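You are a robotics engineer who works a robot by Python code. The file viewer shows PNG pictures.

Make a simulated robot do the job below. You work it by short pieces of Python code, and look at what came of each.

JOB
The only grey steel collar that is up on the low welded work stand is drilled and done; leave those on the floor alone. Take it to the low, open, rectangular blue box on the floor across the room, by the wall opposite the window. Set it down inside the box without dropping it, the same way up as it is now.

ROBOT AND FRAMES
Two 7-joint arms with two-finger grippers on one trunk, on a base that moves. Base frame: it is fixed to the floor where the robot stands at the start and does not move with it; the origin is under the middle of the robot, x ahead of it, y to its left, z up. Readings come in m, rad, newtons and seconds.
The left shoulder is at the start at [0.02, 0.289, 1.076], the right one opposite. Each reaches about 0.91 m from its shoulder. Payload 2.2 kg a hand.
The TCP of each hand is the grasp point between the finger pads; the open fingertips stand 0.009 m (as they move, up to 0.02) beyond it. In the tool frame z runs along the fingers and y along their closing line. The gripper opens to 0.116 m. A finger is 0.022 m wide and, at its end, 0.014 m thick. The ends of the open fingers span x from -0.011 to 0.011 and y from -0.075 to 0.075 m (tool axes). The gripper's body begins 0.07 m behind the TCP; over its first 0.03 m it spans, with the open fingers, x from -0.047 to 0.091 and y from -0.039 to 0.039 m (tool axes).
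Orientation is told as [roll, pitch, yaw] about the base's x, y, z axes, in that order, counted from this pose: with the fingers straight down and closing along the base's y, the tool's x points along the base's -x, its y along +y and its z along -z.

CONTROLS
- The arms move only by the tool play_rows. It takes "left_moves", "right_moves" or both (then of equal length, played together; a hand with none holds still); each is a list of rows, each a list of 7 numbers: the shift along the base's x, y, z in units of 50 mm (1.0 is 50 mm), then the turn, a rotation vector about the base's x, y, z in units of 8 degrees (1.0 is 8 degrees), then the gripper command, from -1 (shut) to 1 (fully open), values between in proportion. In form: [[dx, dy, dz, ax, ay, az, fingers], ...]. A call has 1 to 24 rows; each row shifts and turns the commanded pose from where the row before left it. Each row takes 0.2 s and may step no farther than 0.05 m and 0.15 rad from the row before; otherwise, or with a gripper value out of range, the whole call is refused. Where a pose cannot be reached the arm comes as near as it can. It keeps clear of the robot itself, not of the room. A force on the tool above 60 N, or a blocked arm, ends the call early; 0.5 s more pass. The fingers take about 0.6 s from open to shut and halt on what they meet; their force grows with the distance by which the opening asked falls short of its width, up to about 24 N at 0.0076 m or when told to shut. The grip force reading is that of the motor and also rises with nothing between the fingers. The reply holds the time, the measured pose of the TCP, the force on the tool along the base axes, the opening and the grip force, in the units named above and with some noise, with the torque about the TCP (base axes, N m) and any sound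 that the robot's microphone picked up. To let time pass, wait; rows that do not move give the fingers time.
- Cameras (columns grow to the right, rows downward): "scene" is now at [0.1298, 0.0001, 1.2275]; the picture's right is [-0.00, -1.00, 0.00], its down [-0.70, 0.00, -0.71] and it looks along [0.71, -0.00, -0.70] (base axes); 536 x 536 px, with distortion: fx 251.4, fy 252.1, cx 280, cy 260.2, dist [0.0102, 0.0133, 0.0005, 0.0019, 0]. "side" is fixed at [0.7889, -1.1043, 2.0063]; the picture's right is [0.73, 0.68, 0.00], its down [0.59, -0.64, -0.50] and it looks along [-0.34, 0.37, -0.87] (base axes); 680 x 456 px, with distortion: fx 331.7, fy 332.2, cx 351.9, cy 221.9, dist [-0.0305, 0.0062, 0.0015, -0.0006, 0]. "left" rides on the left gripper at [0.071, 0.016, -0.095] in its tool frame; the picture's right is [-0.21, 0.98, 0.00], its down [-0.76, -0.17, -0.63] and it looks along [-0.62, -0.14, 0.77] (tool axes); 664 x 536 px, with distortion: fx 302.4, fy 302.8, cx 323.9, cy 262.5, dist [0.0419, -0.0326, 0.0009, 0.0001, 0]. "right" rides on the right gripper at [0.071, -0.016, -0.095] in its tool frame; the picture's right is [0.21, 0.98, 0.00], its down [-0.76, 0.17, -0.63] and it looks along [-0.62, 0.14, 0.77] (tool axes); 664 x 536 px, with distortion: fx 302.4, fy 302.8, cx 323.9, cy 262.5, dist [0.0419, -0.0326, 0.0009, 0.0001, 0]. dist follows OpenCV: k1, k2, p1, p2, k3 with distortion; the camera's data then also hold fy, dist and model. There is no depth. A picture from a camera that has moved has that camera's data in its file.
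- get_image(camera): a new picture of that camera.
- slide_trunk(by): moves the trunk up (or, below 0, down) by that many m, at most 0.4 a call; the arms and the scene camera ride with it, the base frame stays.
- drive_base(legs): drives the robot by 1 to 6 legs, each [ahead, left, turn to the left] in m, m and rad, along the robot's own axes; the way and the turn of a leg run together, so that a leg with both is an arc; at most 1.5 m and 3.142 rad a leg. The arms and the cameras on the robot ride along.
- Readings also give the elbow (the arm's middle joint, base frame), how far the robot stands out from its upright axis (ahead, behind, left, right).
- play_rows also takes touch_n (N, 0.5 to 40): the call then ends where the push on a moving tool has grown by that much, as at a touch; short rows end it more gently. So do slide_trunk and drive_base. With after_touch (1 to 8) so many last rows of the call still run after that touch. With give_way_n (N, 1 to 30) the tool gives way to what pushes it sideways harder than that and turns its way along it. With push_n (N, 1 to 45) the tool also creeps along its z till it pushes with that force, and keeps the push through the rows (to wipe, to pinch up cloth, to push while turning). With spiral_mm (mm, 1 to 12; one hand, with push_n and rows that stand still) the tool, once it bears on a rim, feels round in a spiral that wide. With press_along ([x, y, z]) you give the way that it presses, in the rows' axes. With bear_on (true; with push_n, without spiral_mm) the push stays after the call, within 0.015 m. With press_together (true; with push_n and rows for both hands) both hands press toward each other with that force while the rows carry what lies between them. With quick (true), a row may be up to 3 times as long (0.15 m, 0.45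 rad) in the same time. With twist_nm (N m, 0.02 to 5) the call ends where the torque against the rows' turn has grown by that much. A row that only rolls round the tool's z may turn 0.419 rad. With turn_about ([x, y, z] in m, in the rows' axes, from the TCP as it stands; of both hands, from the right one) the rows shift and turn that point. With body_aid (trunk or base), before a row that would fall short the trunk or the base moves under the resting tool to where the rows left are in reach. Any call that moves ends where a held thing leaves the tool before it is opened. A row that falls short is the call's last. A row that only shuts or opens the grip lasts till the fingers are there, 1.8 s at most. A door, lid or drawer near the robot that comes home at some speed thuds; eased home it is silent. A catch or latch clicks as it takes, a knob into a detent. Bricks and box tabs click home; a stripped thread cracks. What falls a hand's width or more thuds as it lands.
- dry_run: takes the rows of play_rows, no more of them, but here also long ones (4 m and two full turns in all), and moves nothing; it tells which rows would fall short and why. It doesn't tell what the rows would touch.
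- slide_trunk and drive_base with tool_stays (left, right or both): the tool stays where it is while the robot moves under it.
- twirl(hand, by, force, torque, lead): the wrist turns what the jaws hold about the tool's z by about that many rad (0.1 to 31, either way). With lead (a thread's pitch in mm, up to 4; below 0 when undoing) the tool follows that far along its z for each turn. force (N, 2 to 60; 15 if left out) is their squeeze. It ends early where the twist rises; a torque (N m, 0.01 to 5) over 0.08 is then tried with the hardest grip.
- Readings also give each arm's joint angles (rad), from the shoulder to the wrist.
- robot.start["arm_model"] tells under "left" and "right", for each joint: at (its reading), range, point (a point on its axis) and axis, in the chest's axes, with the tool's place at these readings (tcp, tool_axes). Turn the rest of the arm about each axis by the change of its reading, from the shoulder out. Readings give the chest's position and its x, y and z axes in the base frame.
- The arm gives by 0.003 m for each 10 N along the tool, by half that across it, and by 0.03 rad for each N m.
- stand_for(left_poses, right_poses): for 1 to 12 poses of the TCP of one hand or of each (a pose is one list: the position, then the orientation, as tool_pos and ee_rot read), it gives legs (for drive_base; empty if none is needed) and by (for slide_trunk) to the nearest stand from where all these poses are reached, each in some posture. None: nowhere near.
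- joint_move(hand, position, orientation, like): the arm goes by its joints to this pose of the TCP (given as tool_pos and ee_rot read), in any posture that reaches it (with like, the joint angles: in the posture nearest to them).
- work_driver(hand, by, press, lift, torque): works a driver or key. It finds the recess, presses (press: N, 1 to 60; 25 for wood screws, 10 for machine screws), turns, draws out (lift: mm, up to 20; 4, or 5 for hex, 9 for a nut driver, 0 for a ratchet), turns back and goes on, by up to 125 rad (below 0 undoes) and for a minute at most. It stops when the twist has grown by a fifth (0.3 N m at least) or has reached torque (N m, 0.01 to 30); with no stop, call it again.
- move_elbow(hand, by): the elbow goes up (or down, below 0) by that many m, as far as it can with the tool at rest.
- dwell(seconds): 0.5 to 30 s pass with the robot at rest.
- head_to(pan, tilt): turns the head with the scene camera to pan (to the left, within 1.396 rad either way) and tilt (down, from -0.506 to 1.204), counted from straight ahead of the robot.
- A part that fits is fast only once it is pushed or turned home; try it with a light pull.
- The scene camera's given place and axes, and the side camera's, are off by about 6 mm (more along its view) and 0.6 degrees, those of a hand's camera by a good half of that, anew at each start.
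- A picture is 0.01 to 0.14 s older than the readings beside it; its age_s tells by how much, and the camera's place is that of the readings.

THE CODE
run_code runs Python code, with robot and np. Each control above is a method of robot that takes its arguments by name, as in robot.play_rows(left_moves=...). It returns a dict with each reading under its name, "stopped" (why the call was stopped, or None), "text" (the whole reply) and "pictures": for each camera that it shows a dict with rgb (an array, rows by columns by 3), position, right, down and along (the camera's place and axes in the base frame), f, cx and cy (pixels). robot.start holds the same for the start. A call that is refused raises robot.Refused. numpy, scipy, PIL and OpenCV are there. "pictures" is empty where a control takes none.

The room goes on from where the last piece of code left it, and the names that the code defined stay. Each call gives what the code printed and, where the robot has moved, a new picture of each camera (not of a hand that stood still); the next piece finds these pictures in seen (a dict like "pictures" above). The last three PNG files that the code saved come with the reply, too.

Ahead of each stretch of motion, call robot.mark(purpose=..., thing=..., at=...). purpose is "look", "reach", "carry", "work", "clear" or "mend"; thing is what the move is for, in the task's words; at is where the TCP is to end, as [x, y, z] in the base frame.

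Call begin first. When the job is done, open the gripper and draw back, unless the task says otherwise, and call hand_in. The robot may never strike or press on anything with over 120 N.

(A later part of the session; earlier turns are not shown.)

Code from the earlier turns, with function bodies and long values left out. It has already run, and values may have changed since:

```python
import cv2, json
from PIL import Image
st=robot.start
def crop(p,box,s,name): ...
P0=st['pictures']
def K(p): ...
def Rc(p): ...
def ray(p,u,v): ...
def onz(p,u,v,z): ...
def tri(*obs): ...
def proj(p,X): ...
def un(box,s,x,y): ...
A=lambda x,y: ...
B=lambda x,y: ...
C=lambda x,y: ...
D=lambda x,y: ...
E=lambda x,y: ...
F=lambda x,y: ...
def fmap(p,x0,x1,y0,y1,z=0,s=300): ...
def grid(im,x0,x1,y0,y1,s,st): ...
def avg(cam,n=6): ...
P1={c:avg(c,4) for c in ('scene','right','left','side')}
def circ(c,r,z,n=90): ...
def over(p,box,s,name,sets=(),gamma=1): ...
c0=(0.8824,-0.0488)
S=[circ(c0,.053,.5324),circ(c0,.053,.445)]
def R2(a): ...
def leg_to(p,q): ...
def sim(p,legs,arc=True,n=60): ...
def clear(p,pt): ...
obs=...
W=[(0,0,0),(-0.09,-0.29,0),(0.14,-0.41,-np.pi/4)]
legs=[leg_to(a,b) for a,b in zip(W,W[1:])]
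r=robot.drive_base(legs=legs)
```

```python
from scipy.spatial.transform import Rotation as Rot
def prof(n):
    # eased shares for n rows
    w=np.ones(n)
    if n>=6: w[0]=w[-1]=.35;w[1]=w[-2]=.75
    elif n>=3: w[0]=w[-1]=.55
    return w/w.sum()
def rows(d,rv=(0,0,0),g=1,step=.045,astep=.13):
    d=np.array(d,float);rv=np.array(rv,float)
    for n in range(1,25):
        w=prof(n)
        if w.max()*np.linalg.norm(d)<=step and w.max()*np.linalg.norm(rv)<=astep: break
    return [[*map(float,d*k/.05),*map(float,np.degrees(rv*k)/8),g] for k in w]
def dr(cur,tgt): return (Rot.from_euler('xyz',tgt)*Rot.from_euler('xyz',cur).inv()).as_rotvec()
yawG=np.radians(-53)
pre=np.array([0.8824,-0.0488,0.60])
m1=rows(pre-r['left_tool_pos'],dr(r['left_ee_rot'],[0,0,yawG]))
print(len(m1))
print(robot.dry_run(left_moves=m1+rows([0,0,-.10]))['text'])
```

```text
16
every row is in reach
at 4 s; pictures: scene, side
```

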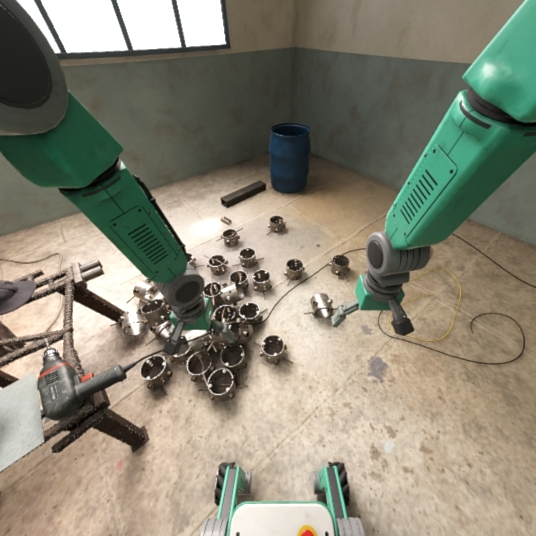

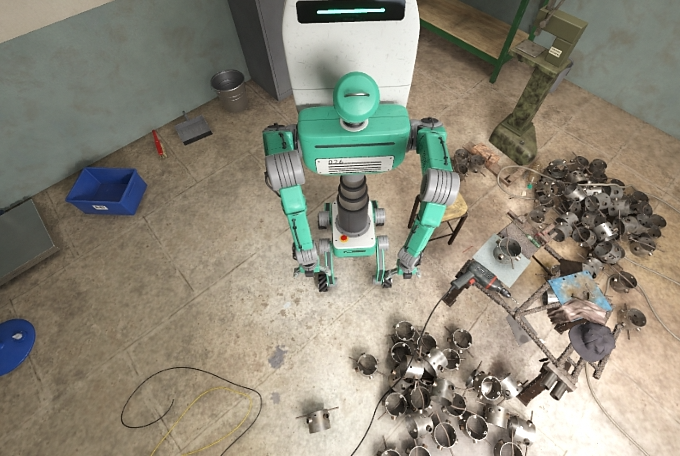

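```python
robot.mark(purpose='reach',thing='grey steel collar on the work stand',at=pre.tolist())
r=robot.play_rows(left_moves=m1);print(r['text'])
L1=avg('left',3)
over(L1,(0,0,664,536),2,'a.png',[circ(c0,.054,.5324),circ(c0,.054,.445)],.8)
```

```text
clock: 8.1
left_tool_pos: [0.8857, -0.0451, 0.5982]
left_ee_rot: [-0.002, 0.005, -0.923]
left_wrist_force: [0.0, -0.9, -0.1]
left_wrist_torque: [0.02, -0.03, 0.0]
left_width: 0.1146
left_grasp_force: 0.1
left_joint angles: [1.89, 1.358, 0.169, 1.236, -0.923, -0.62, -0.67]
left_elbow: [0.6715, -0.0205, 1.0714]
right_tool_pos: [0.3284, -0.8438, 0.7373]
right_ee_rot: [-0.001, 0.002, -0.767]
right_wrist_force: [-0.2, 0.0, -0.2]
right_wrist_torque: [-0.01, 0.0, -0.01]
right_width: 0.1144
right_grasp_force: 0.1
right_joint angles: [2.217, -0.188, 0.133, 1.967, 0.038, -0.236, 0.192]
right_elbow: [0.2317, -0.7888, 1.266]
left joints allow a turn about the tool's z of: [2.269, -4.887]
trunk travel left (down, up): [-0.22, 0.27]
robot x, y, heading: [0.1461, -0.4085, -0.768]
stands out: [0.483, 0.305, 0.849, 0.352]
chest position: [0.1528, -0.4063, 1.0753]
chest axes: [[0.7208, -0.6931, -0.0032], [0.6931, 0.7208, -0.004], [0.0051, 0.0006, 1.0]]
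head pan, tilt: [-0.002, 0.771]
at 8 s; pictures: scene, left, side, a.png
```

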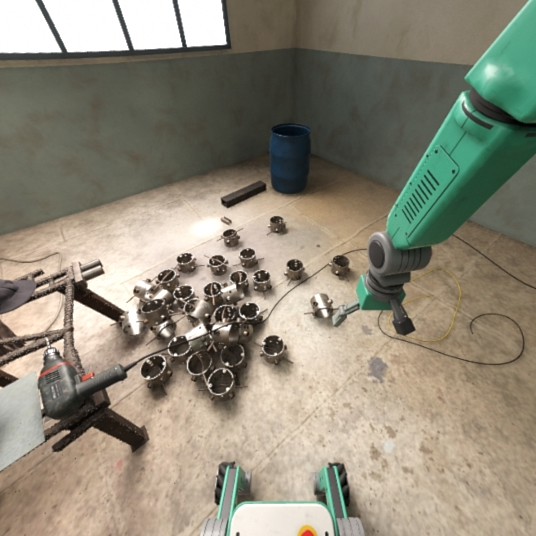

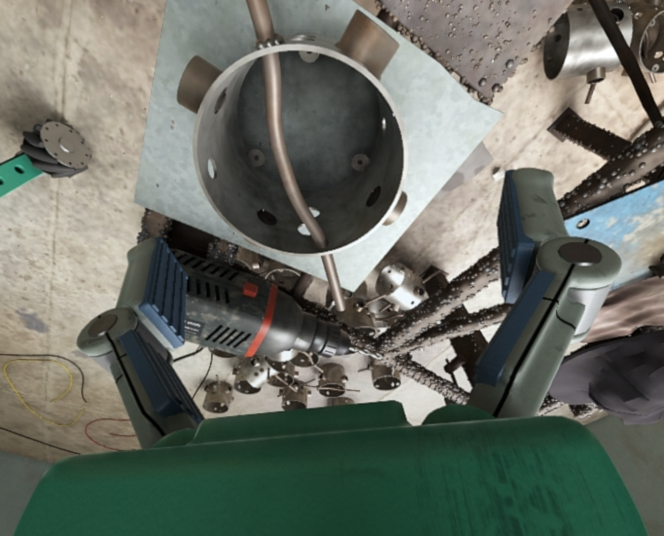

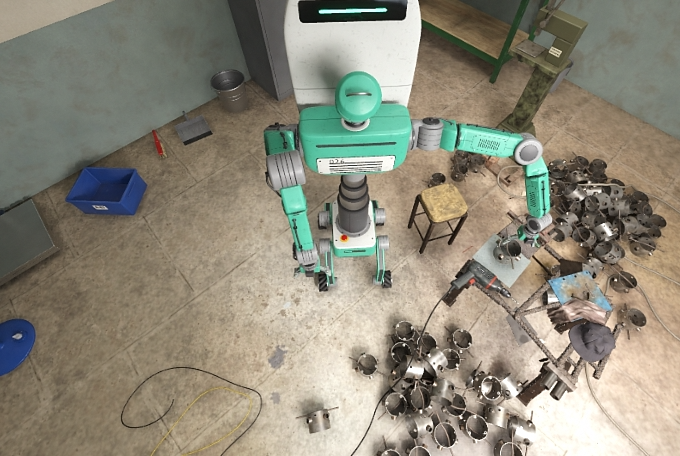

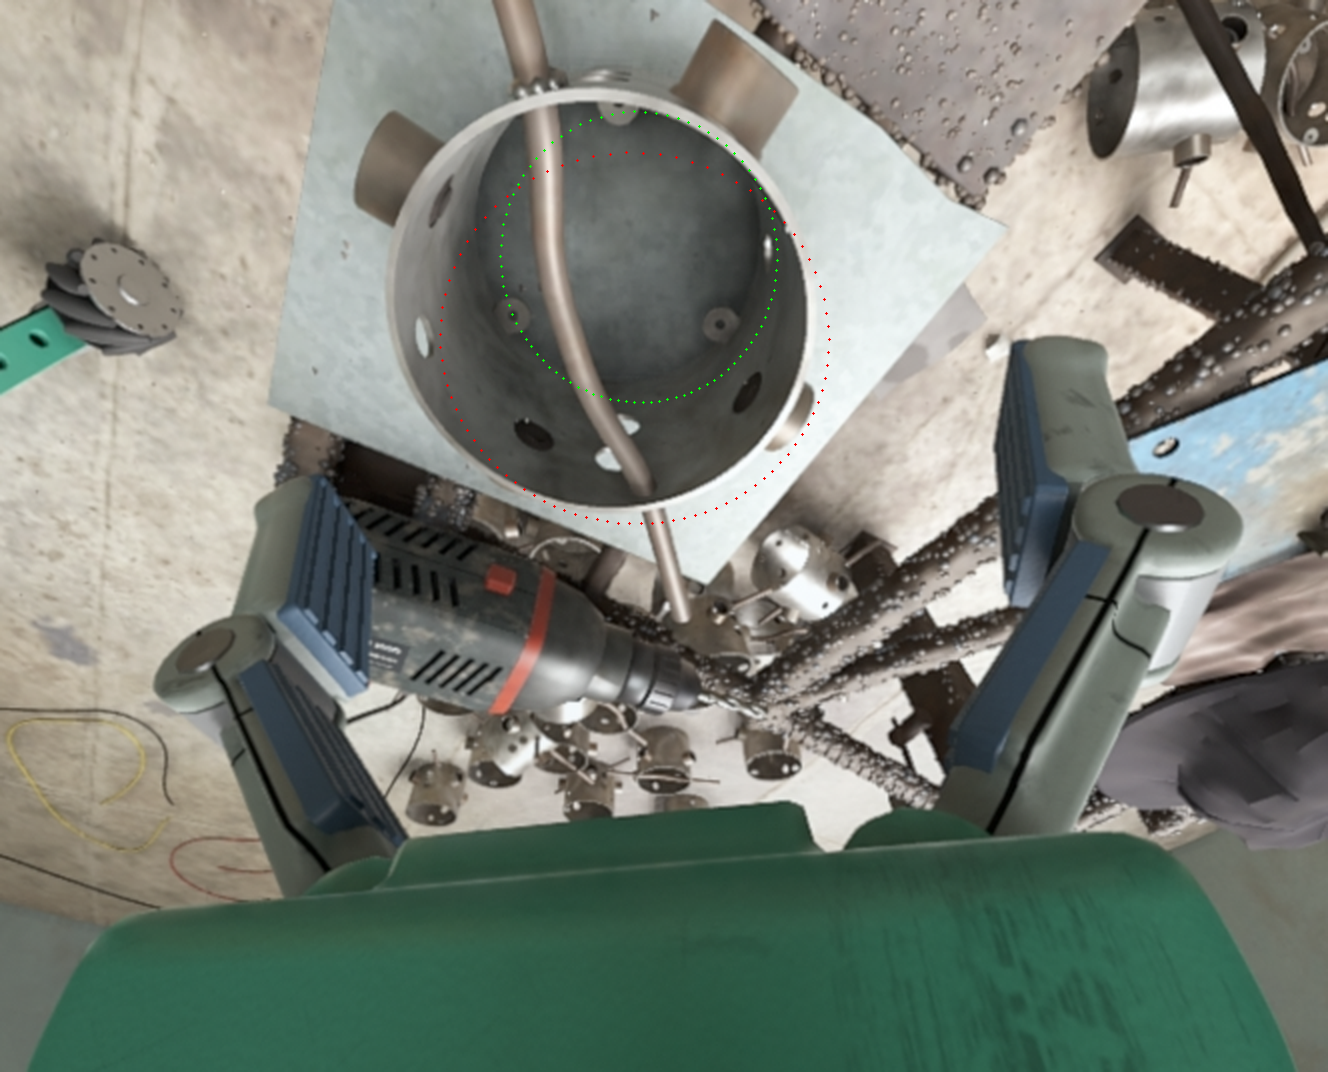

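```python
from scipy.optimize import least_squares
G=lambda x,y:(L1,*un((0,0),2,x,y))
rimpx=[(388,280),(400,205),(440,147),(515,100),(590,87),(675,103),(760,165),(800,240),(814,320),(800,400),(765,452),(700,497),(620,513),(540,500),(470,462),(410,380)]
def fitc(X):
    X=np.array(X)[:,:2];s=least_squares(lambda v:np.linalg.norm(X-v[:2],axis=1)-v[2],[*X.mean(0),.05]);return s.x,np.abs(s.fun).max()
for z in (.525,.5324,.54,.545):
    print(z,fitc([onz(*G(*q),z) for q in rimpx]))
print('plate near right',onz(*G(268,403),.444),tri(G(268,403),C(370,197)),tri(G(268,403),A(683,708)),tri(G(268,403),B(213,338)))
print('plate far right',onz(*G(707,586),.446),tri(G(707,586),C(263,540)),tri(G(707,586),A(667,477)),tri(G(707,586),B(398,488)))
print('rod far',onz(*G(684,620),.53),tri(G(684,620),C(372,683)),tri(G(684,620),A(617,435)),tri(G(684,620),B(416,392)))
print({k:v for k,v in L1.items() if k!='rgb'})
v,_=fitc([onz(*G(*q),.535) for q in rimpx])
over(L1,(170,0,430,290),4,'a.png',[circ(v,v[2],.535),circ(v,v[2]-.003,.445)],.8)
def toolR(rot): return Rot.from_euler('xyz',rot).as_matrix()@np.diag([-1,1,-1.])
Rt=toolR(r['left_ee_rot']);tp=np.array(r['left_tool_pos'])
def pad(s,w): return np.array([tp+Rt@np.array([x,s*w/2,z]) for x in (-.011,.011) for z in np.arange(.009,-.032,-.002)]+[tp+Rt@np.array([x,s*w/2,.009]) for x in np.arange(-.011,.011,.002)])
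over(L1,(70,200,230,380),6,'b.png',[pad(1,.1146),pad(-1,.1146)],.7)
over(L1,(470,150,630,330),6,'c.png',[pad(1,.1146),pad(-1,.1146)],.7)
```

```text
0.525 (array([ 0.8723737 , -0.04798118,  0.06043536]), np.float64(0.001331703649603784))
0.5324 (array([ 0.87157855, -0.04491993,  0.05777649]), np.float64(0.0012731150244079878))
0.54 (array([ 0.8707619 , -0.04177596,  0.05504576]), np.float64(0.0012129429228269623))
0.545 (array([ 0.87022463, -0.03970755,  0.05324923]), np.float64(0.001173356013942209))
plate near right [ 0.75306531 -0.1695908   0.444     ] (array([ 0.7571, -0.1715,  0.4498]), [0.0057, 0.0057]) (array([ 0.7584, -0.1671,  0.455 ]), [0.0051, 0.0051]) (array([ 0.7629, -0.1701,  0.4451]), [0.0093, 0.0093])
plate far right [ 0.98732766 -0.18710403  0.446     ] (array([ 0.988 , -0.1878,  0.4487]), [0.0026, 0.0026]) (array([ 0.9874, -0.1861,  0.4517]), [0.0035, 0.0035]) (array([ 0.9913, -0.1879,  0.445 ]), [0.0032, 0.0032])
rod far [ 0.94278746 -0.1366984   0.53      ] (array([ 0.9443, -0.1388,  0.5309]), [0.0024, 0.0024]) (array([ 0.9438, -0.1373,  0.5321]), [0.0023, 0.0023]) (array([ 0.9462, -0.1388,  0.5279]), [0.0021, 0.0021])
{'position': array([0.8543, 0.0216, 0.6932]), 'right': array([ 0.908,  0.419, -0.001]), 'down': array([ 0.3259, -0.7046,  0.6304]), 'along': array([ 0.2634, -0.5727, -0.7763]), 'f': 302.4, 'cx': 323.9, 'cy': 262.5, 'fy': 302.8, 'dist': array([ 0.0419, -0.0326,  0.0009,  0.0001,  0.    ]), 'model': 'radial', 'age_s': 0.03}
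at 8 s; pictures: a.png, b.png, c.png
```

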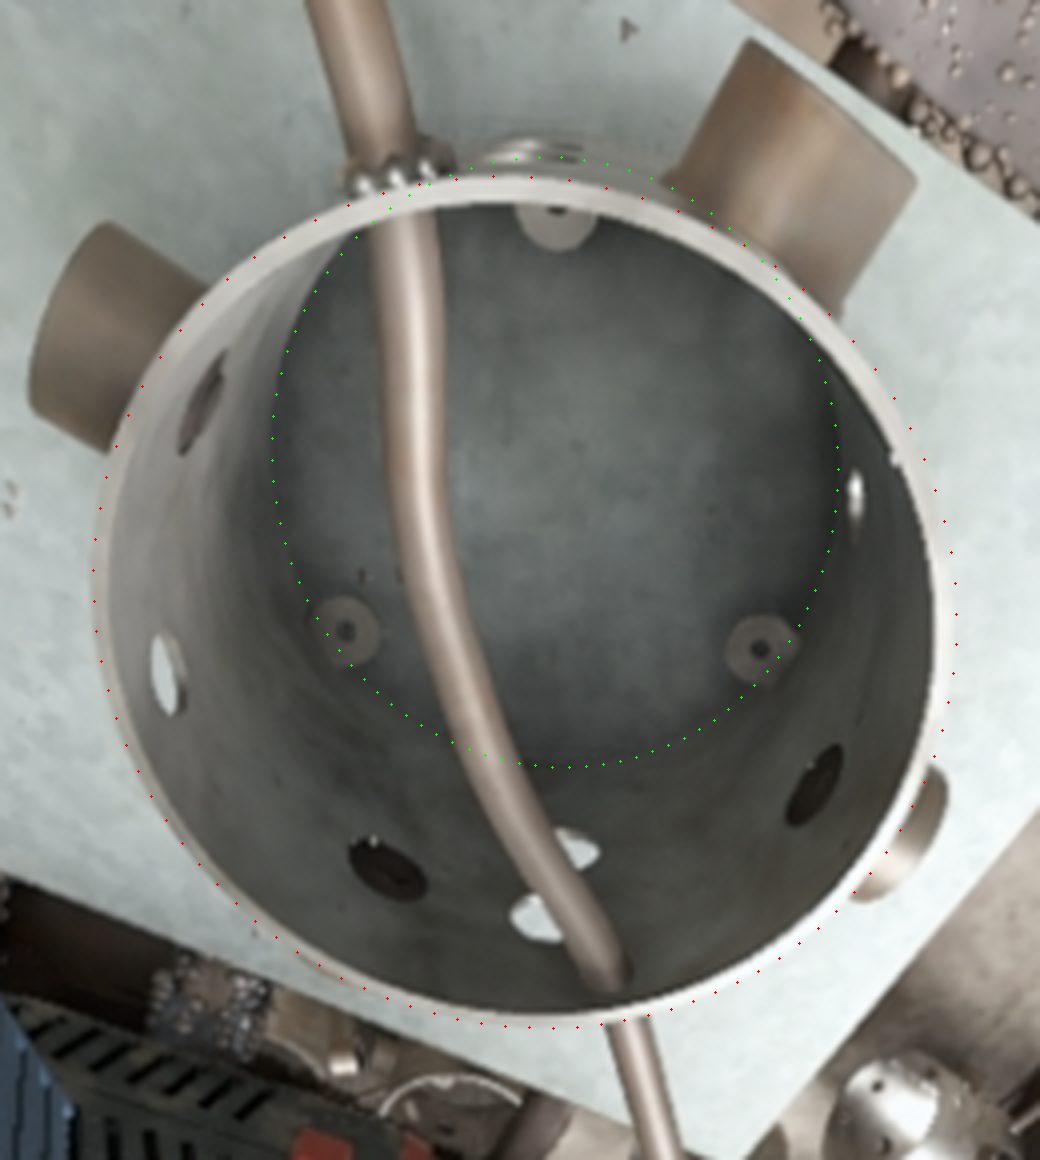

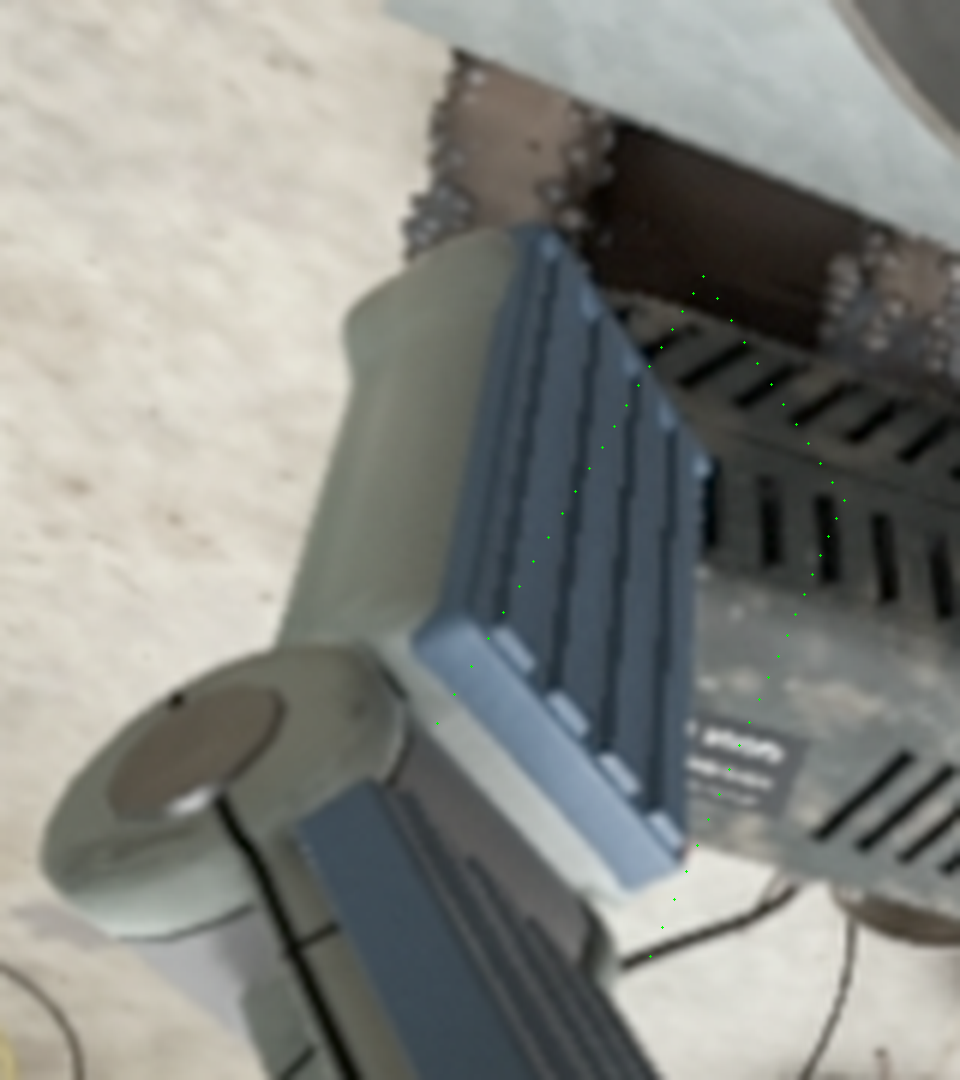

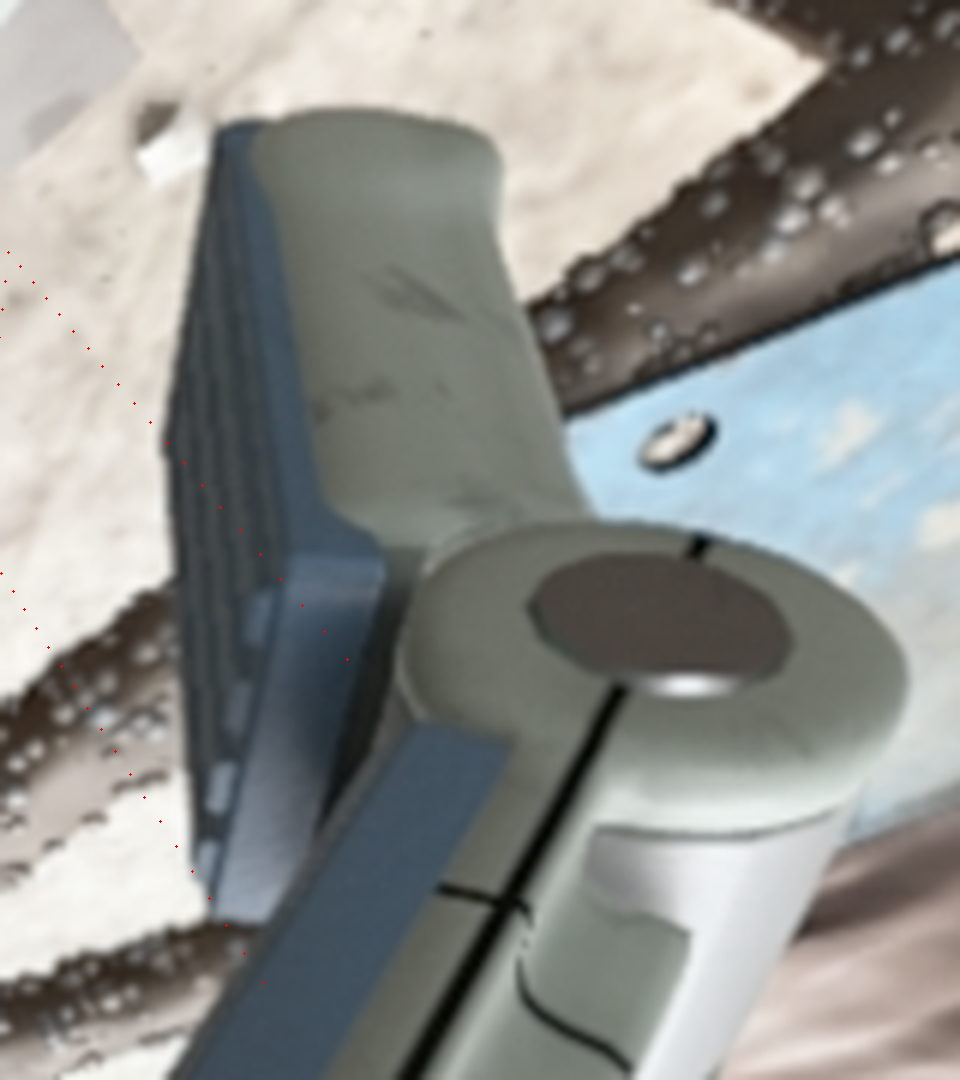

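```python
def intool(p,u,v,x):
    o,d=ray(p,u,v);o=Rt.T@(o-tp);d=Rt.T@d;return (o+d*(x-o[0])/d[0]).round(4)
Hb=lambda x,y:(L1,*un((70,200),6,x,y));Hc=lambda x,y:(L1,*un((470,150),6,x,y))
print('-y pad',intool(*Hb(548,228),.011),intool(*Hb(712,462),-.011),intool(*Hb(470,618),.011),intool(*Hb(686,862),-.011))
print('+y pad',intool(*Hc(217,130),.011),intool(*Hc(163,440),-.011),intool(*Hc(288,555),.011),intool(*Hc(205,905),-.011))
# symmetric solve: the same corner on both pads at (x,+-y,z)
def sym(a,b):
    f=lambda v:np.r_[proj(L1,tp+Rt@[v[0],-v[1],v[2]])[0]-a[1:],proj(L1,tp+Rt@[v[0],v[1],v[2]])[0]-b[1:]]
    s=least_squares(f,[0,.06,0]);return s.x.round(4),s.fun.round(1)
for a,b in [((548,228),(217,130)),((712,462),(163,440)),((470,618),(288,555)),((686,862),(205,905)),((197,752),(660,622))]:print(sym(Hb(*a),Hc(*b)))
# bundle with camera-mount priors
Ha=lambda x,y:(L1,*un((170,0),4,x,y))
rim2=[(93,590),(108,450),(160,350),(230,272),(320,213),(490,175),(640,190),(740,237),(830,317),(895,410),(935,510),(949,620),(935,740),(885,850),(800,942),(700,998),(560,1026),(420,1008),(300,956),(200,870),(125,745)]
for z in (.535,.54,.545):print(z,fitc([onz(*Ha(*q),z) for q in rim2]))
cams={'A':P0['scene'],'B':P0['side'],'C':P0['right'],'G':L1}
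sig={'A':(.005,.008),'B':(.005,.008),'C':(.003,.005),'G':(.003,.005)}
pts={'rodfar':dict(A=A(617,435),B=B(416,392),C=C(372,683),G=G(684,620)),
'rodnear':dict(A=A(355,571),B=B(383,192),C=C(922,537)),
'pnr':dict(A=A(683,708),B=B(213,338),C=C(370,197),G=G(268,403)),
'pnl':dict(A=A(378,695),B=B(325,218),C=C(890,297)),
'pfr':dict(A=A(667,477),B=B(398,488),C=C(263,540),G=G(707,586)),
'pfl':dict(B=B(504,354),G=G(1008,228)),
'rim':dict(A=A(492,496),B=B(402,287),C=C(638,627))}
names=list(pts);x0=np.r_[np.zeros(24),np.concatenate([tri(*pts[n].values())[0] for n in names]),.054]
def adj(p,v):
    q=dict(p);R=Rot.from_rotvec(v[3:]).as_matrix();q['position']=p['position']+v[:3]
    for k in('right','down','along'):q[k]=R@p[k]
    return q
def res(x):
    cs={k:adj(cams[k],x[6*i:6*i+6]) for i,k in enumerate(cams)};o=[]
    for i,k in enumerate(cams):o+=list(x[6*i:6*i+3]/sig[k][0])+list(x[6*i+3:6*i+6]/sig[k][1])
    for j,n in enumerate(names):
        X=x[24+3*j:27+3*j]
        for k,ob in pts[n].items():o+=list((proj(cs[k],X)[0]-ob[1:])/(1. if k=='G' else .5))
    for q in rim2:o.append((np.linalg.norm(onz(cs['G'],*Ha(*q)[1:],X[2])-X)-x[-1])/.0005)
    return np.array(o)
s=least_squares(res,x0,x_scale=.01);print(s.cost,s.x[:24].reshape(4,6).round(4),dict(zip(names,s.x[24:-1].reshape(-1,3).round(4))),s.x[-1])
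```

```text
-y pad [ 0.011  -0.0742  0.0201] [-0.011  -0.0713  0.0168] [ 0.011  -0.0593 -0.023 ] [-0.011  -0.0576 -0.0242]
+y pad [0.011  0.0737 0.0189] [-0.011   0.0723  0.0165] [ 0.011   0.0584 -0.0234] [-0.011   0.0569 -0.0255]
(array([0.0109, 0.074 , 0.0197]), array([ 0.1,  0.7, -0.1, -0.6]))
(array([-0.0144,  0.0747,  0.0212]), array([ 0. ,  0.2, -0. , -0.1]))
(array([ 0.0126,  0.0573, -0.0251]), array([ 0.1,  0.4, -0.1, -0.3]))
(array([-0.0106,  0.0569, -0.0253]), array([ 0.2,  1.4, -0.2, -1.2]))
(array([ 0.0139,  0.0673, -0.0342]), array([ 0.3,  1.9, -0.2, -1.5]))
0.535 (array([ 0.87082783, -0.04386798,  0.05683738]), np.float64(0.0005322531092421257))
0.54 (array([ 0.87030546, -0.04179883,  0.055041  ]), np.float64(0.000515430950328119))
0.545 (array([ 0.86978309, -0.03972967,  0.05324463]), np.float64(0.0004986087915233792))
13.657973944675492 [[-0.0005 -0.0002 -0.0011  0.0028  0.001   0.002 ]
 [-0.001   0.0004  0.0013  0.0045  0.005   0.001 ]
 [-0.0006  0.0042  0.0012  0.0062 -0.0008  0.0017]
 [ 0.0012 -0.0043 -0.0013 -0.0028  0.001   0.0043]] {'rodfar': array([ 0.9399, -0.1335,  0.5371]), 'rodnear': array([0.8066, 0.0432, 0.5327]), 'pnr': array([ 0.7594, -0.168 ,  0.4536]), 'pnl': array([0.7729, 0.034 , 0.4529]), 'pfr': array([ 0.9833, -0.1822,  0.4559]), 'pfl': array([0.9941, 0.0206, 0.456 ]), 'rim': array([ 0.8713, -0.0453,  0.5417])} 0.05404258377206394
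at 8 s; pictures: none, as the robot has not moved
```

```python
print('prox -y',intool(*Hb(375,783),.009),intool(*G(350,797),.009),intool(*G(405,838),-.009))
print('prox +y',intool(*Hc(418,722),.009),intool(*G(955,725),.009),intool(*G(948,765),.009))
for z in (.72,.728,.737):print(z,onz(P0['scene'],336,324,z),onz(P0['scene'],402,333,z))
print('left tips',[onz(*F(*q),z) for q in [(200,168),(215,165)] for z in (.648,.657)])
zr=.5425
cc,_=fitc([onz(*Ha(*q),zr) for q in rim2]);print(cc)
ctr=np.array([cc[0],cc[1],zr]);print('collar in tool',Rt.T@(ctr-tp))
for n,q,z in [('stub near',(55,310),.513),('stub left',(835,110),.513),('stub far',(905,835),.513),('hole right',(388,870),.513),('hole far',(815,785),.513),('hole near',(203,403),.513),('rod near',(395,190),.534),('rod far',(610,975),.534)]:
    d=onz(*Ha(*q),z)-ctr;print(n,np.degrees(np.arctan2(d[1],d[0])).round(1),np.hypot(*d[:2]).round(4))
over(avg('scene',3),(320,260,430,345),9,'a.png',[],.7)
over(avg('side',3),(480,200,570,280),10,'b.png',[],.7)
over(L1,(440,220,640,440),5,'c.png',[],.6)
```

```text
prox -y [ 0.009  -0.0614 -0.0327] [ 0.009  -0.0362 -0.0577] [-0.009  -0.0389 -0.0546]
prox +y [ 0.009   0.0593 -0.0335] [ 0.009   0.0347 -0.0576] [ 0.009   0.0324 -0.0619]
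0.72 [ 0.43867354 -0.1281544   0.72      ] [ 0.41669397 -0.27013508  0.72      ]
0.728 [ 0.4338046  -0.12613265  0.728     ] [ 0.4121715  -0.26587522  0.728     ]
0.737 [ 0.42832704 -0.12385819  0.737     ] [ 0.40708373 -0.26108287  0.737     ]
left tips [array([0.43324944, 0.12448103, 0.648     ]), array([0.42853668, 0.12254931, 0.657     ]), array([0.43521744, 0.11546472, 0.648     ]), array([0.43047411, 0.11367303, 0.657     ])]
[ 0.87004427 -0.04076425  0.05414282]
collar in tool [ 0.01262588 -0.00975625  0.05578345]
stub near 172.2 0.071
stub left 82.4 0.0692
stub far -6.7 0.07
hole right -97.7 0.0512
hole far -7.2 0.0516
hole near 172.2 0.0515
rod near 127.7 0.0536
rod far -53.4 0.0513
at 8 s; pictures: a.png, b.png, c.png
```

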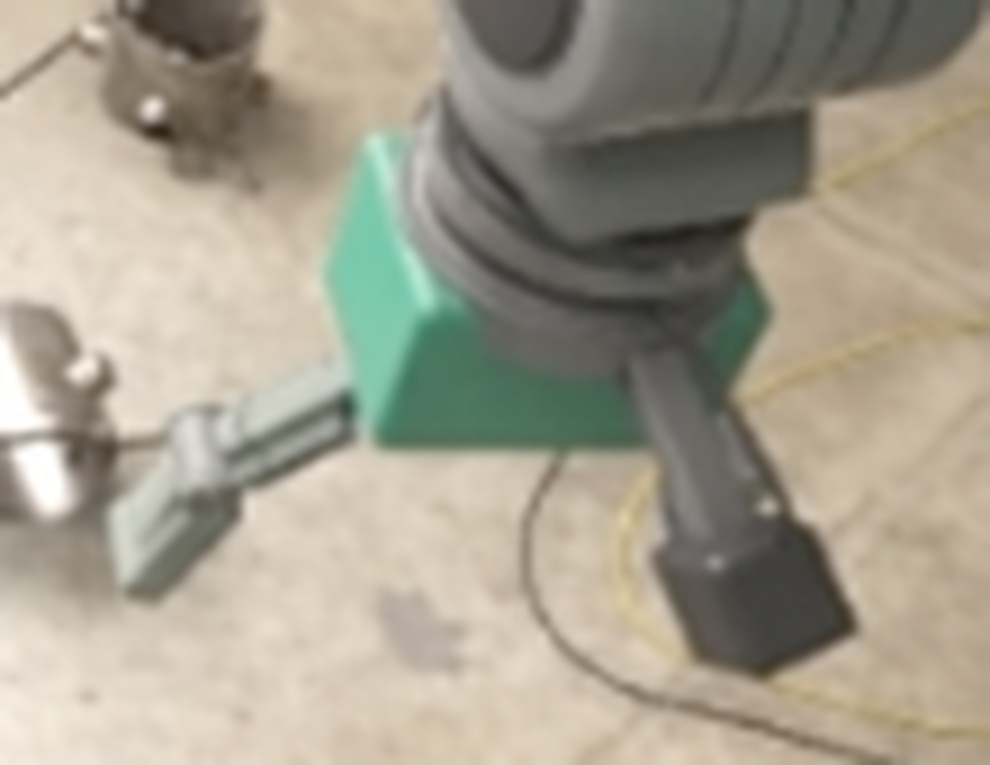

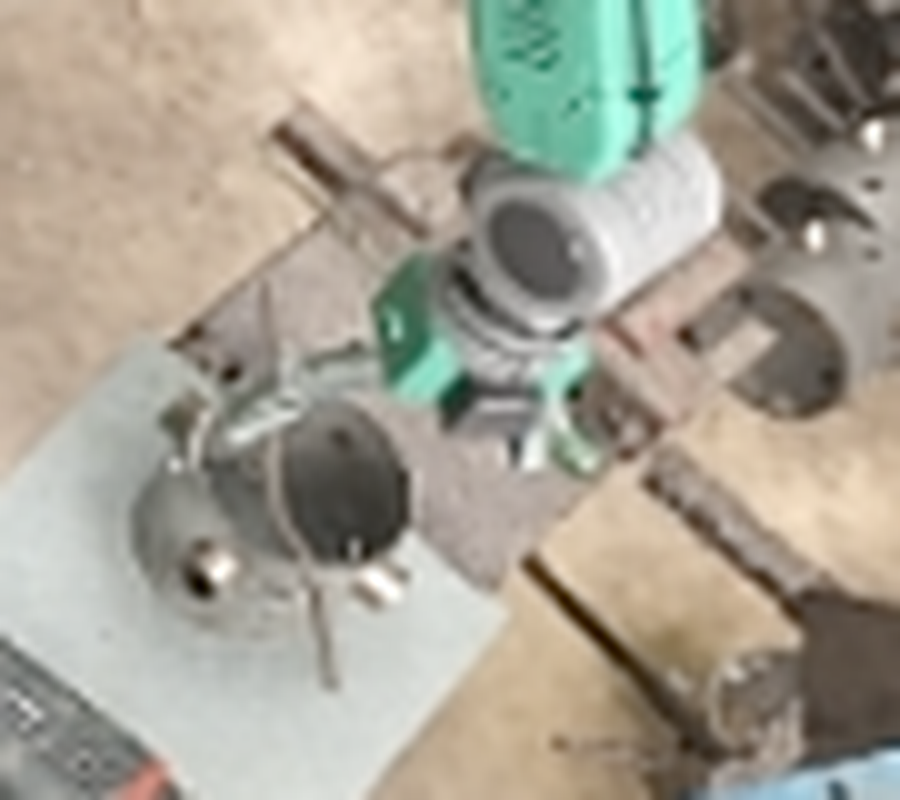

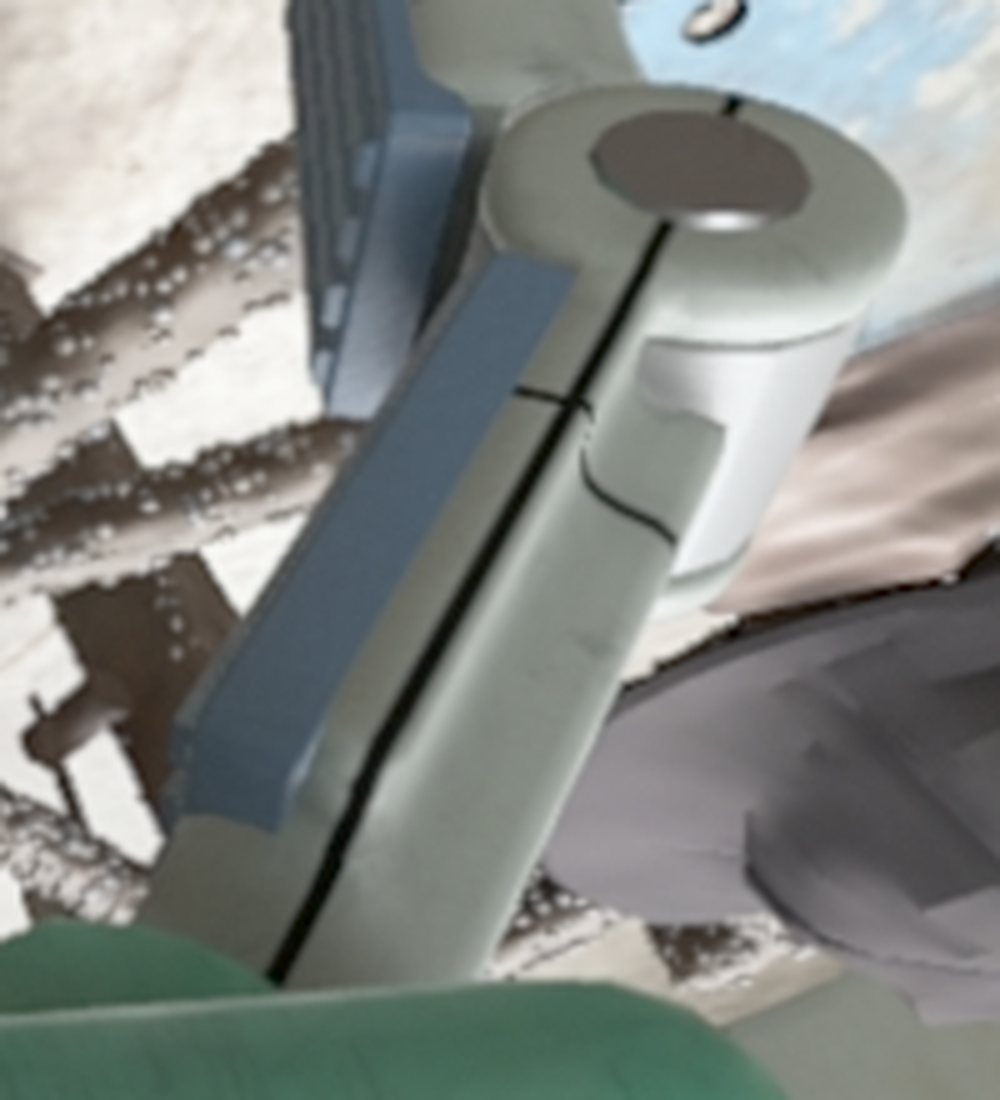

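```python
def intool2(p,u,v,x,pos,rot):
    R=toolR(rot);o,d=ray(p,u,v);o=R.T@(o-pos);d=R.T@d;return (o+d*(x-o[0])/d[0]).round(4)
sc=avg('scene',3)
for q,x in [((120,590),.011),((160,597),.011),((108,515),-.011),((203,492),.012),((240,522),.011),((355,425),.011)]:
    print(q,intool2(sc,*un((320,260),9,*q),x,r['right_tool_pos'],r['right_ee_rot']))
over(P1['scene'],(190,300,250,355),16,'a.png',[],.7)
over(P1['right'],(40,170,200,350),6,'b.png',[],.7)
over(P1['right'],(420,230,580,410),6,'c.png',[],.7)
```

```text
(120, 590) [ 0.011   0.0766 -0.0054]
(160, 597) [ 0.011   0.0664 -0.0023]
(108, 515) [-0.011   0.076  -0.0039]
(203, 492) [ 0.012   0.0642 -0.0487]
(240, 522) [ 0.011   0.0531 -0.035 ]
(355, 425) [ 0.011   0.0348 -0.0735]
at 8 s; pictures: a.png, b.png, c.png
```

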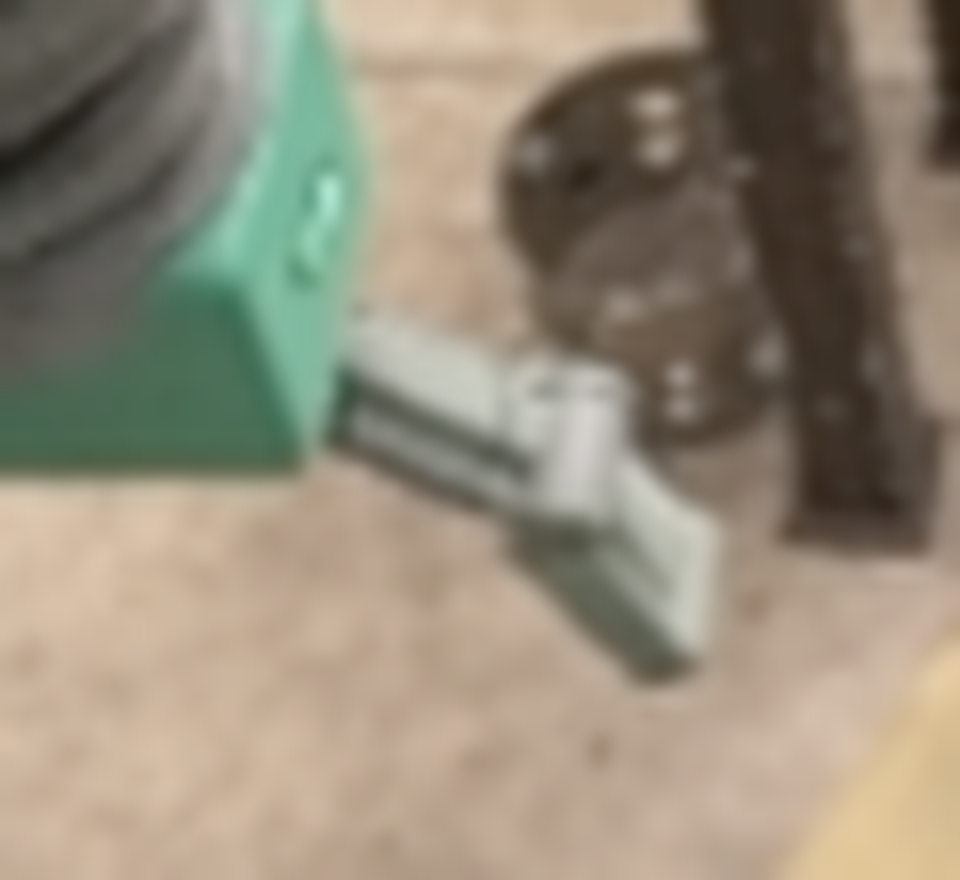

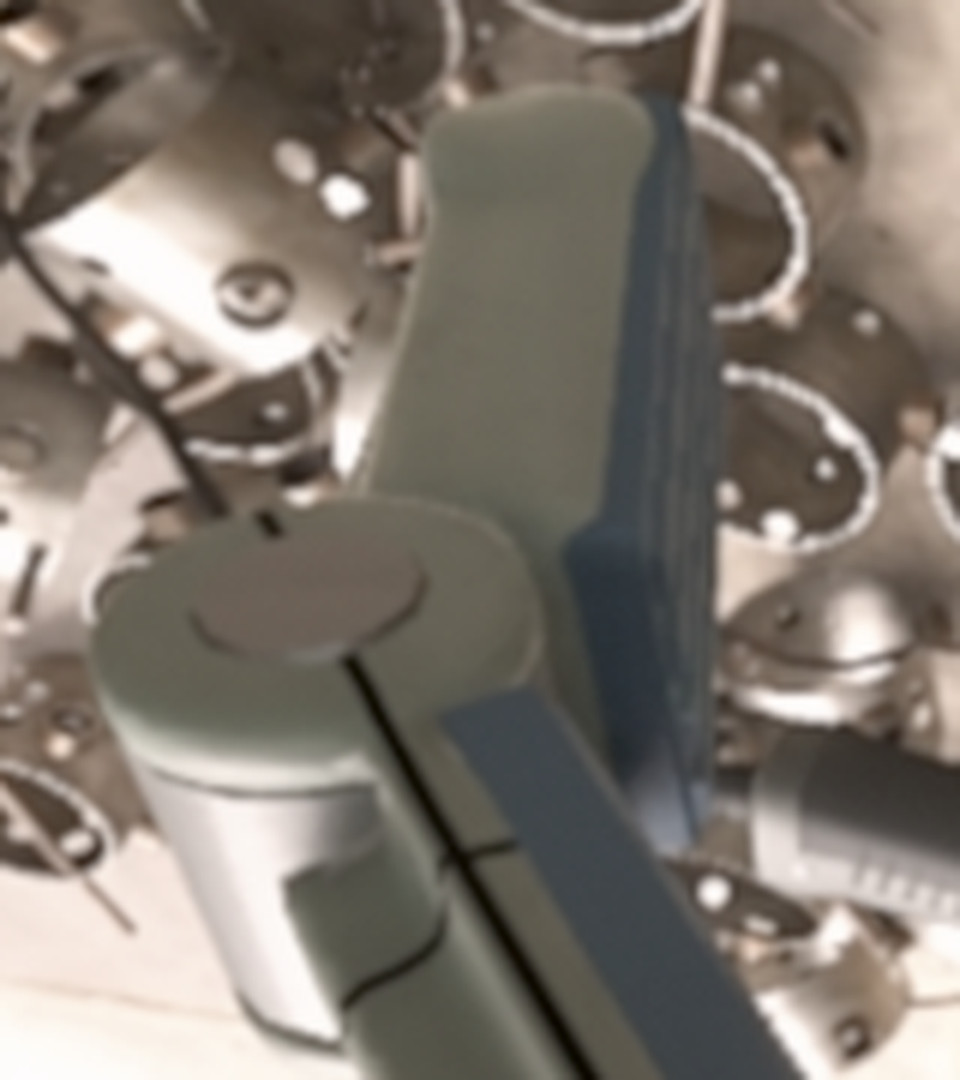

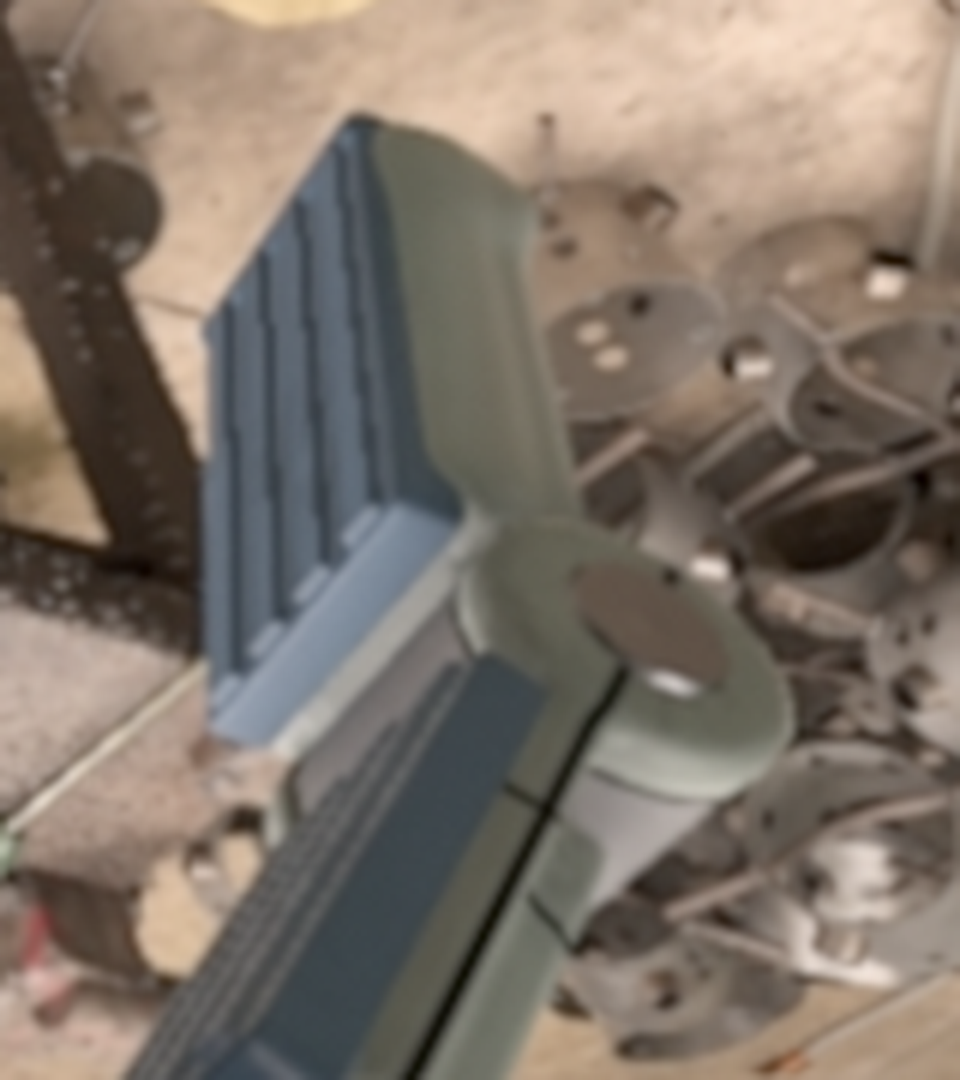

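```python
pr=P1['right']
for box,qs in [((40,170),[((682,100),.011),((728,390),-.011),((650,530),.011),((705,830),-.011),((310,595),.013)]),((420,230),[((350,118),.011),((205,328),-.011),((398,502),.011),((208,728),-.011),((655,628),.013)])]:
    print([intool2(pr,*un(box,6,*q),x,st['right_tool_pos'],st['right_ee_rot']) for q,x in qs])
print(intool(*Hc(500,165),.011),intool(*Hb(345,325),.011),intool2(pr,*un((40,170),6,425,140),.011,st['right_tool_pos'],st['right_ee_rot']),intool2(pr,*un((420,230),6,535,215),.011,st['right_tool_pos'],st['right_ee_rot']))
```

```text
[array([ 0.011 , -0.0657,  0.0066]), array([-0.011 , -0.0661,  0.0078]), array([ 0.011 , -0.0517, -0.0306]), array([-0.011 , -0.0526, -0.029 ]), array([ 0.013 , -0.0602, -0.0394])]
[array([0.011 , 0.0605, 0.0054]), array([-0.011 ,  0.0622,  0.0078]), array([ 0.011 ,  0.0475, -0.0312]), array([-0.011 ,  0.0489, -0.0298]), array([ 0.013 ,  0.0562, -0.0391])]
[0.011  0.0847 0.0081] [ 0.011  -0.0864  0.0115] [ 0.011  -0.075  -0.0027] [ 0.011   0.0703 -0.0023]
at 8 s; pictures: none, as the robot has not moved
```

```python
Rr=toolR(st['right_ee_rot']);tr=np.array(st['right_tool_pos'])
# pad corners: (sign y, sign x, tip/base)
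padL={(-1,1,0):Hb(548,228),(-1,-1,0):Hb(712,462),(-1,1,1):Hb(470,618),(-1,-1,1):Hb(686,862),(1,1,0):Hc(217,130),(1,-1,0):Hc(163,440),(1,1,1):Hc(288,555),(1,-1,1):Hc(205,905)}
Ib=lambda x,y:(pr,*un((40,170),6,x,y));Ic=lambda x,y:(pr,*un((420,230),6,x,y))
padR={(-1,1,0):Ib(682,100),(-1,-1,0):Ib(728,390),(-1,1,1):Ib(650,530),(-1,-1,1):Ib(705,830),(1,1,0):Ic(350,118),(1,-1,0):Ic(205,328),(1,1,1):Ic(398,502),(1,-1,1):Ic(208,728)}
sig={'A':(.005,.008),'B':(.005,.008),'C':(.003,.005),'G':(.004,.006)}
def res2(x):
    o=list(res(x[:-5]));hw,yt,zt,yb,zb=x[-5:]
    for pd,cam,R,t in((padL,adj(L1,x[18:24]),Rt,tp),(padR,adj(P0['right'],x[12:18]),Rr,tr)):
        for (sy,sx,b),ob in pd.items():
            o+=list((proj(cam,t+R@[sx*hw,sy*(yb if b else yt),zb if b else zt])[0]-ob[1:])/2)
    o+=[(hw-.011)/.0007,(yt+yb-.1146)/.002,(zt-.008)/.0015]
    return np.array(o)
s2=least_squares(res2,np.r_[s.x,.011,.064,.008,.051,-.029],x_scale=.01)
X=s2.x;print(s2.cost,X[:24].reshape(4,6).round(4),dict(zip(names,X[24:-6].reshape(-1,3).round(4))),X[-6:].round(4))
mountL=np.r_[Rt.T@X[18:21],Rt.T@X[21:24]];print('mount',mountL.round(4))
def calL(p,rot):
    R=toolR(rot);return adj(p,np.r_[R@mountL[:3],R@mountL[3:]])
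Lc=calL(L1,r['left_ee_rot']);ctr=X[-9:-6];rad=X[-6]
print('ctr in tool',(Rt.T@(ctr-tp)).round(4))
for dz in (.005,.008,.011):
  print(dz,[(Rt.T@(onz(Lc,*Ha(*q)[1:],ctr[2]-dz)-ctr)).round(4)[:2].tolist() for q in [(345,0),(380,140),(405,240),(413,400),(425,540),(462,690),(520,820),(600,965),(628,1030),(660,1150)]])
print('rod width',np.linalg.norm(onz(Lc,*Ha(393,540)[1:],ctr[2]-.008)-onz(Lc,*Ha(456,530)[1:],ctr[2]-.008)))
cs={k:adj(cams[k],X[6*i:6*i+6]) for i,k in enumerate(cams)}
rodp=np.array([onz(Lc,*Ha(*q)[1:],ctr[2]-.006) for q in [(345,0),(380,140),(405,240),(413,400),(425,540),(462,690),(520,820),(600,965),(628,1030),(660,1150)]])
S=[circ(ctr,rad,ctr[2]),rodp]
over(cs['A'],(262,232,322,284),12,'a.png',S,.8)
over(cs['C'],(285,320,415,410),7,'b.png',S,.8)
```

```text
15.744115991118681 [[-0.0009 -0.0011 -0.0009  0.0006  0.0009  0.0011]
 [-0.0008 -0.0002  0.0014  0.0026  0.0041  0.0004]
 [-0.001   0.0012  0.0003  0.003  -0.0021  0.002 ]
 [ 0.0036 -0.0076 -0.003  -0.0034  0.0015  0.0036]] {'rodfar': array([ 0.9421, -0.1369,  0.5355]), 'rodnear': array([0.8088, 0.0406, 0.5301]), 'pnr': array([ 0.7612, -0.1718,  0.4515]), 'pnl': array([0.7752, 0.0311, 0.4498]), 'pfr': array([ 0.9856, -0.186 ,  0.4542]), 'pfl': array([0.9965, 0.0171, 0.454 ]), 'rim': array([ 0.8736, -0.0488,  0.5399])} [ 0.0541  0.0106  0.0644  0.0077  0.0511 -0.0297]
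mount [-0.0082 -0.0017  0.0029  0.0033 -0.0018 -0.0036]
ctr in tool [ 0.0041 -0.0118  0.0584]
0.005 [[0.069, -0.0], [0.0579, -0.0003], [0.0493, -0.0005], [0.0346, -0.0045], [0.0197, -0.0079], [0.0006, -0.009], [-0.0196, -0.0065], [-0.0467, -0.0008], [-0.0603, 0.0008], [-0.0879, 0.0009]]
0.008 [[0.0692, -0.0005], [0.0579, -0.0008], [0.0491, -0.001], [0.0341, -0.0051], [0.019, -0.0085], [-0.0006, -0.0097], [-0.0212, -0.0071], [-0.0488, -0.0013], [-0.0626, 0.0004], [-0.0908, 0.0004]]
0.011 [[0.0694, -0.001], [0.0578, -0.0013], [0.0489, -0.0015], [0.0336, -0.0056], [0.0182, -0.0092], [-0.0017, -0.0103], [-0.0227, -0.0077], [-0.0508, -0.0018], [-0.0649, -0.0001], [-0.0937, -0.0001]]
rod width 0.0080766234728312
at 8 s; pictures: a.png, b.png
```

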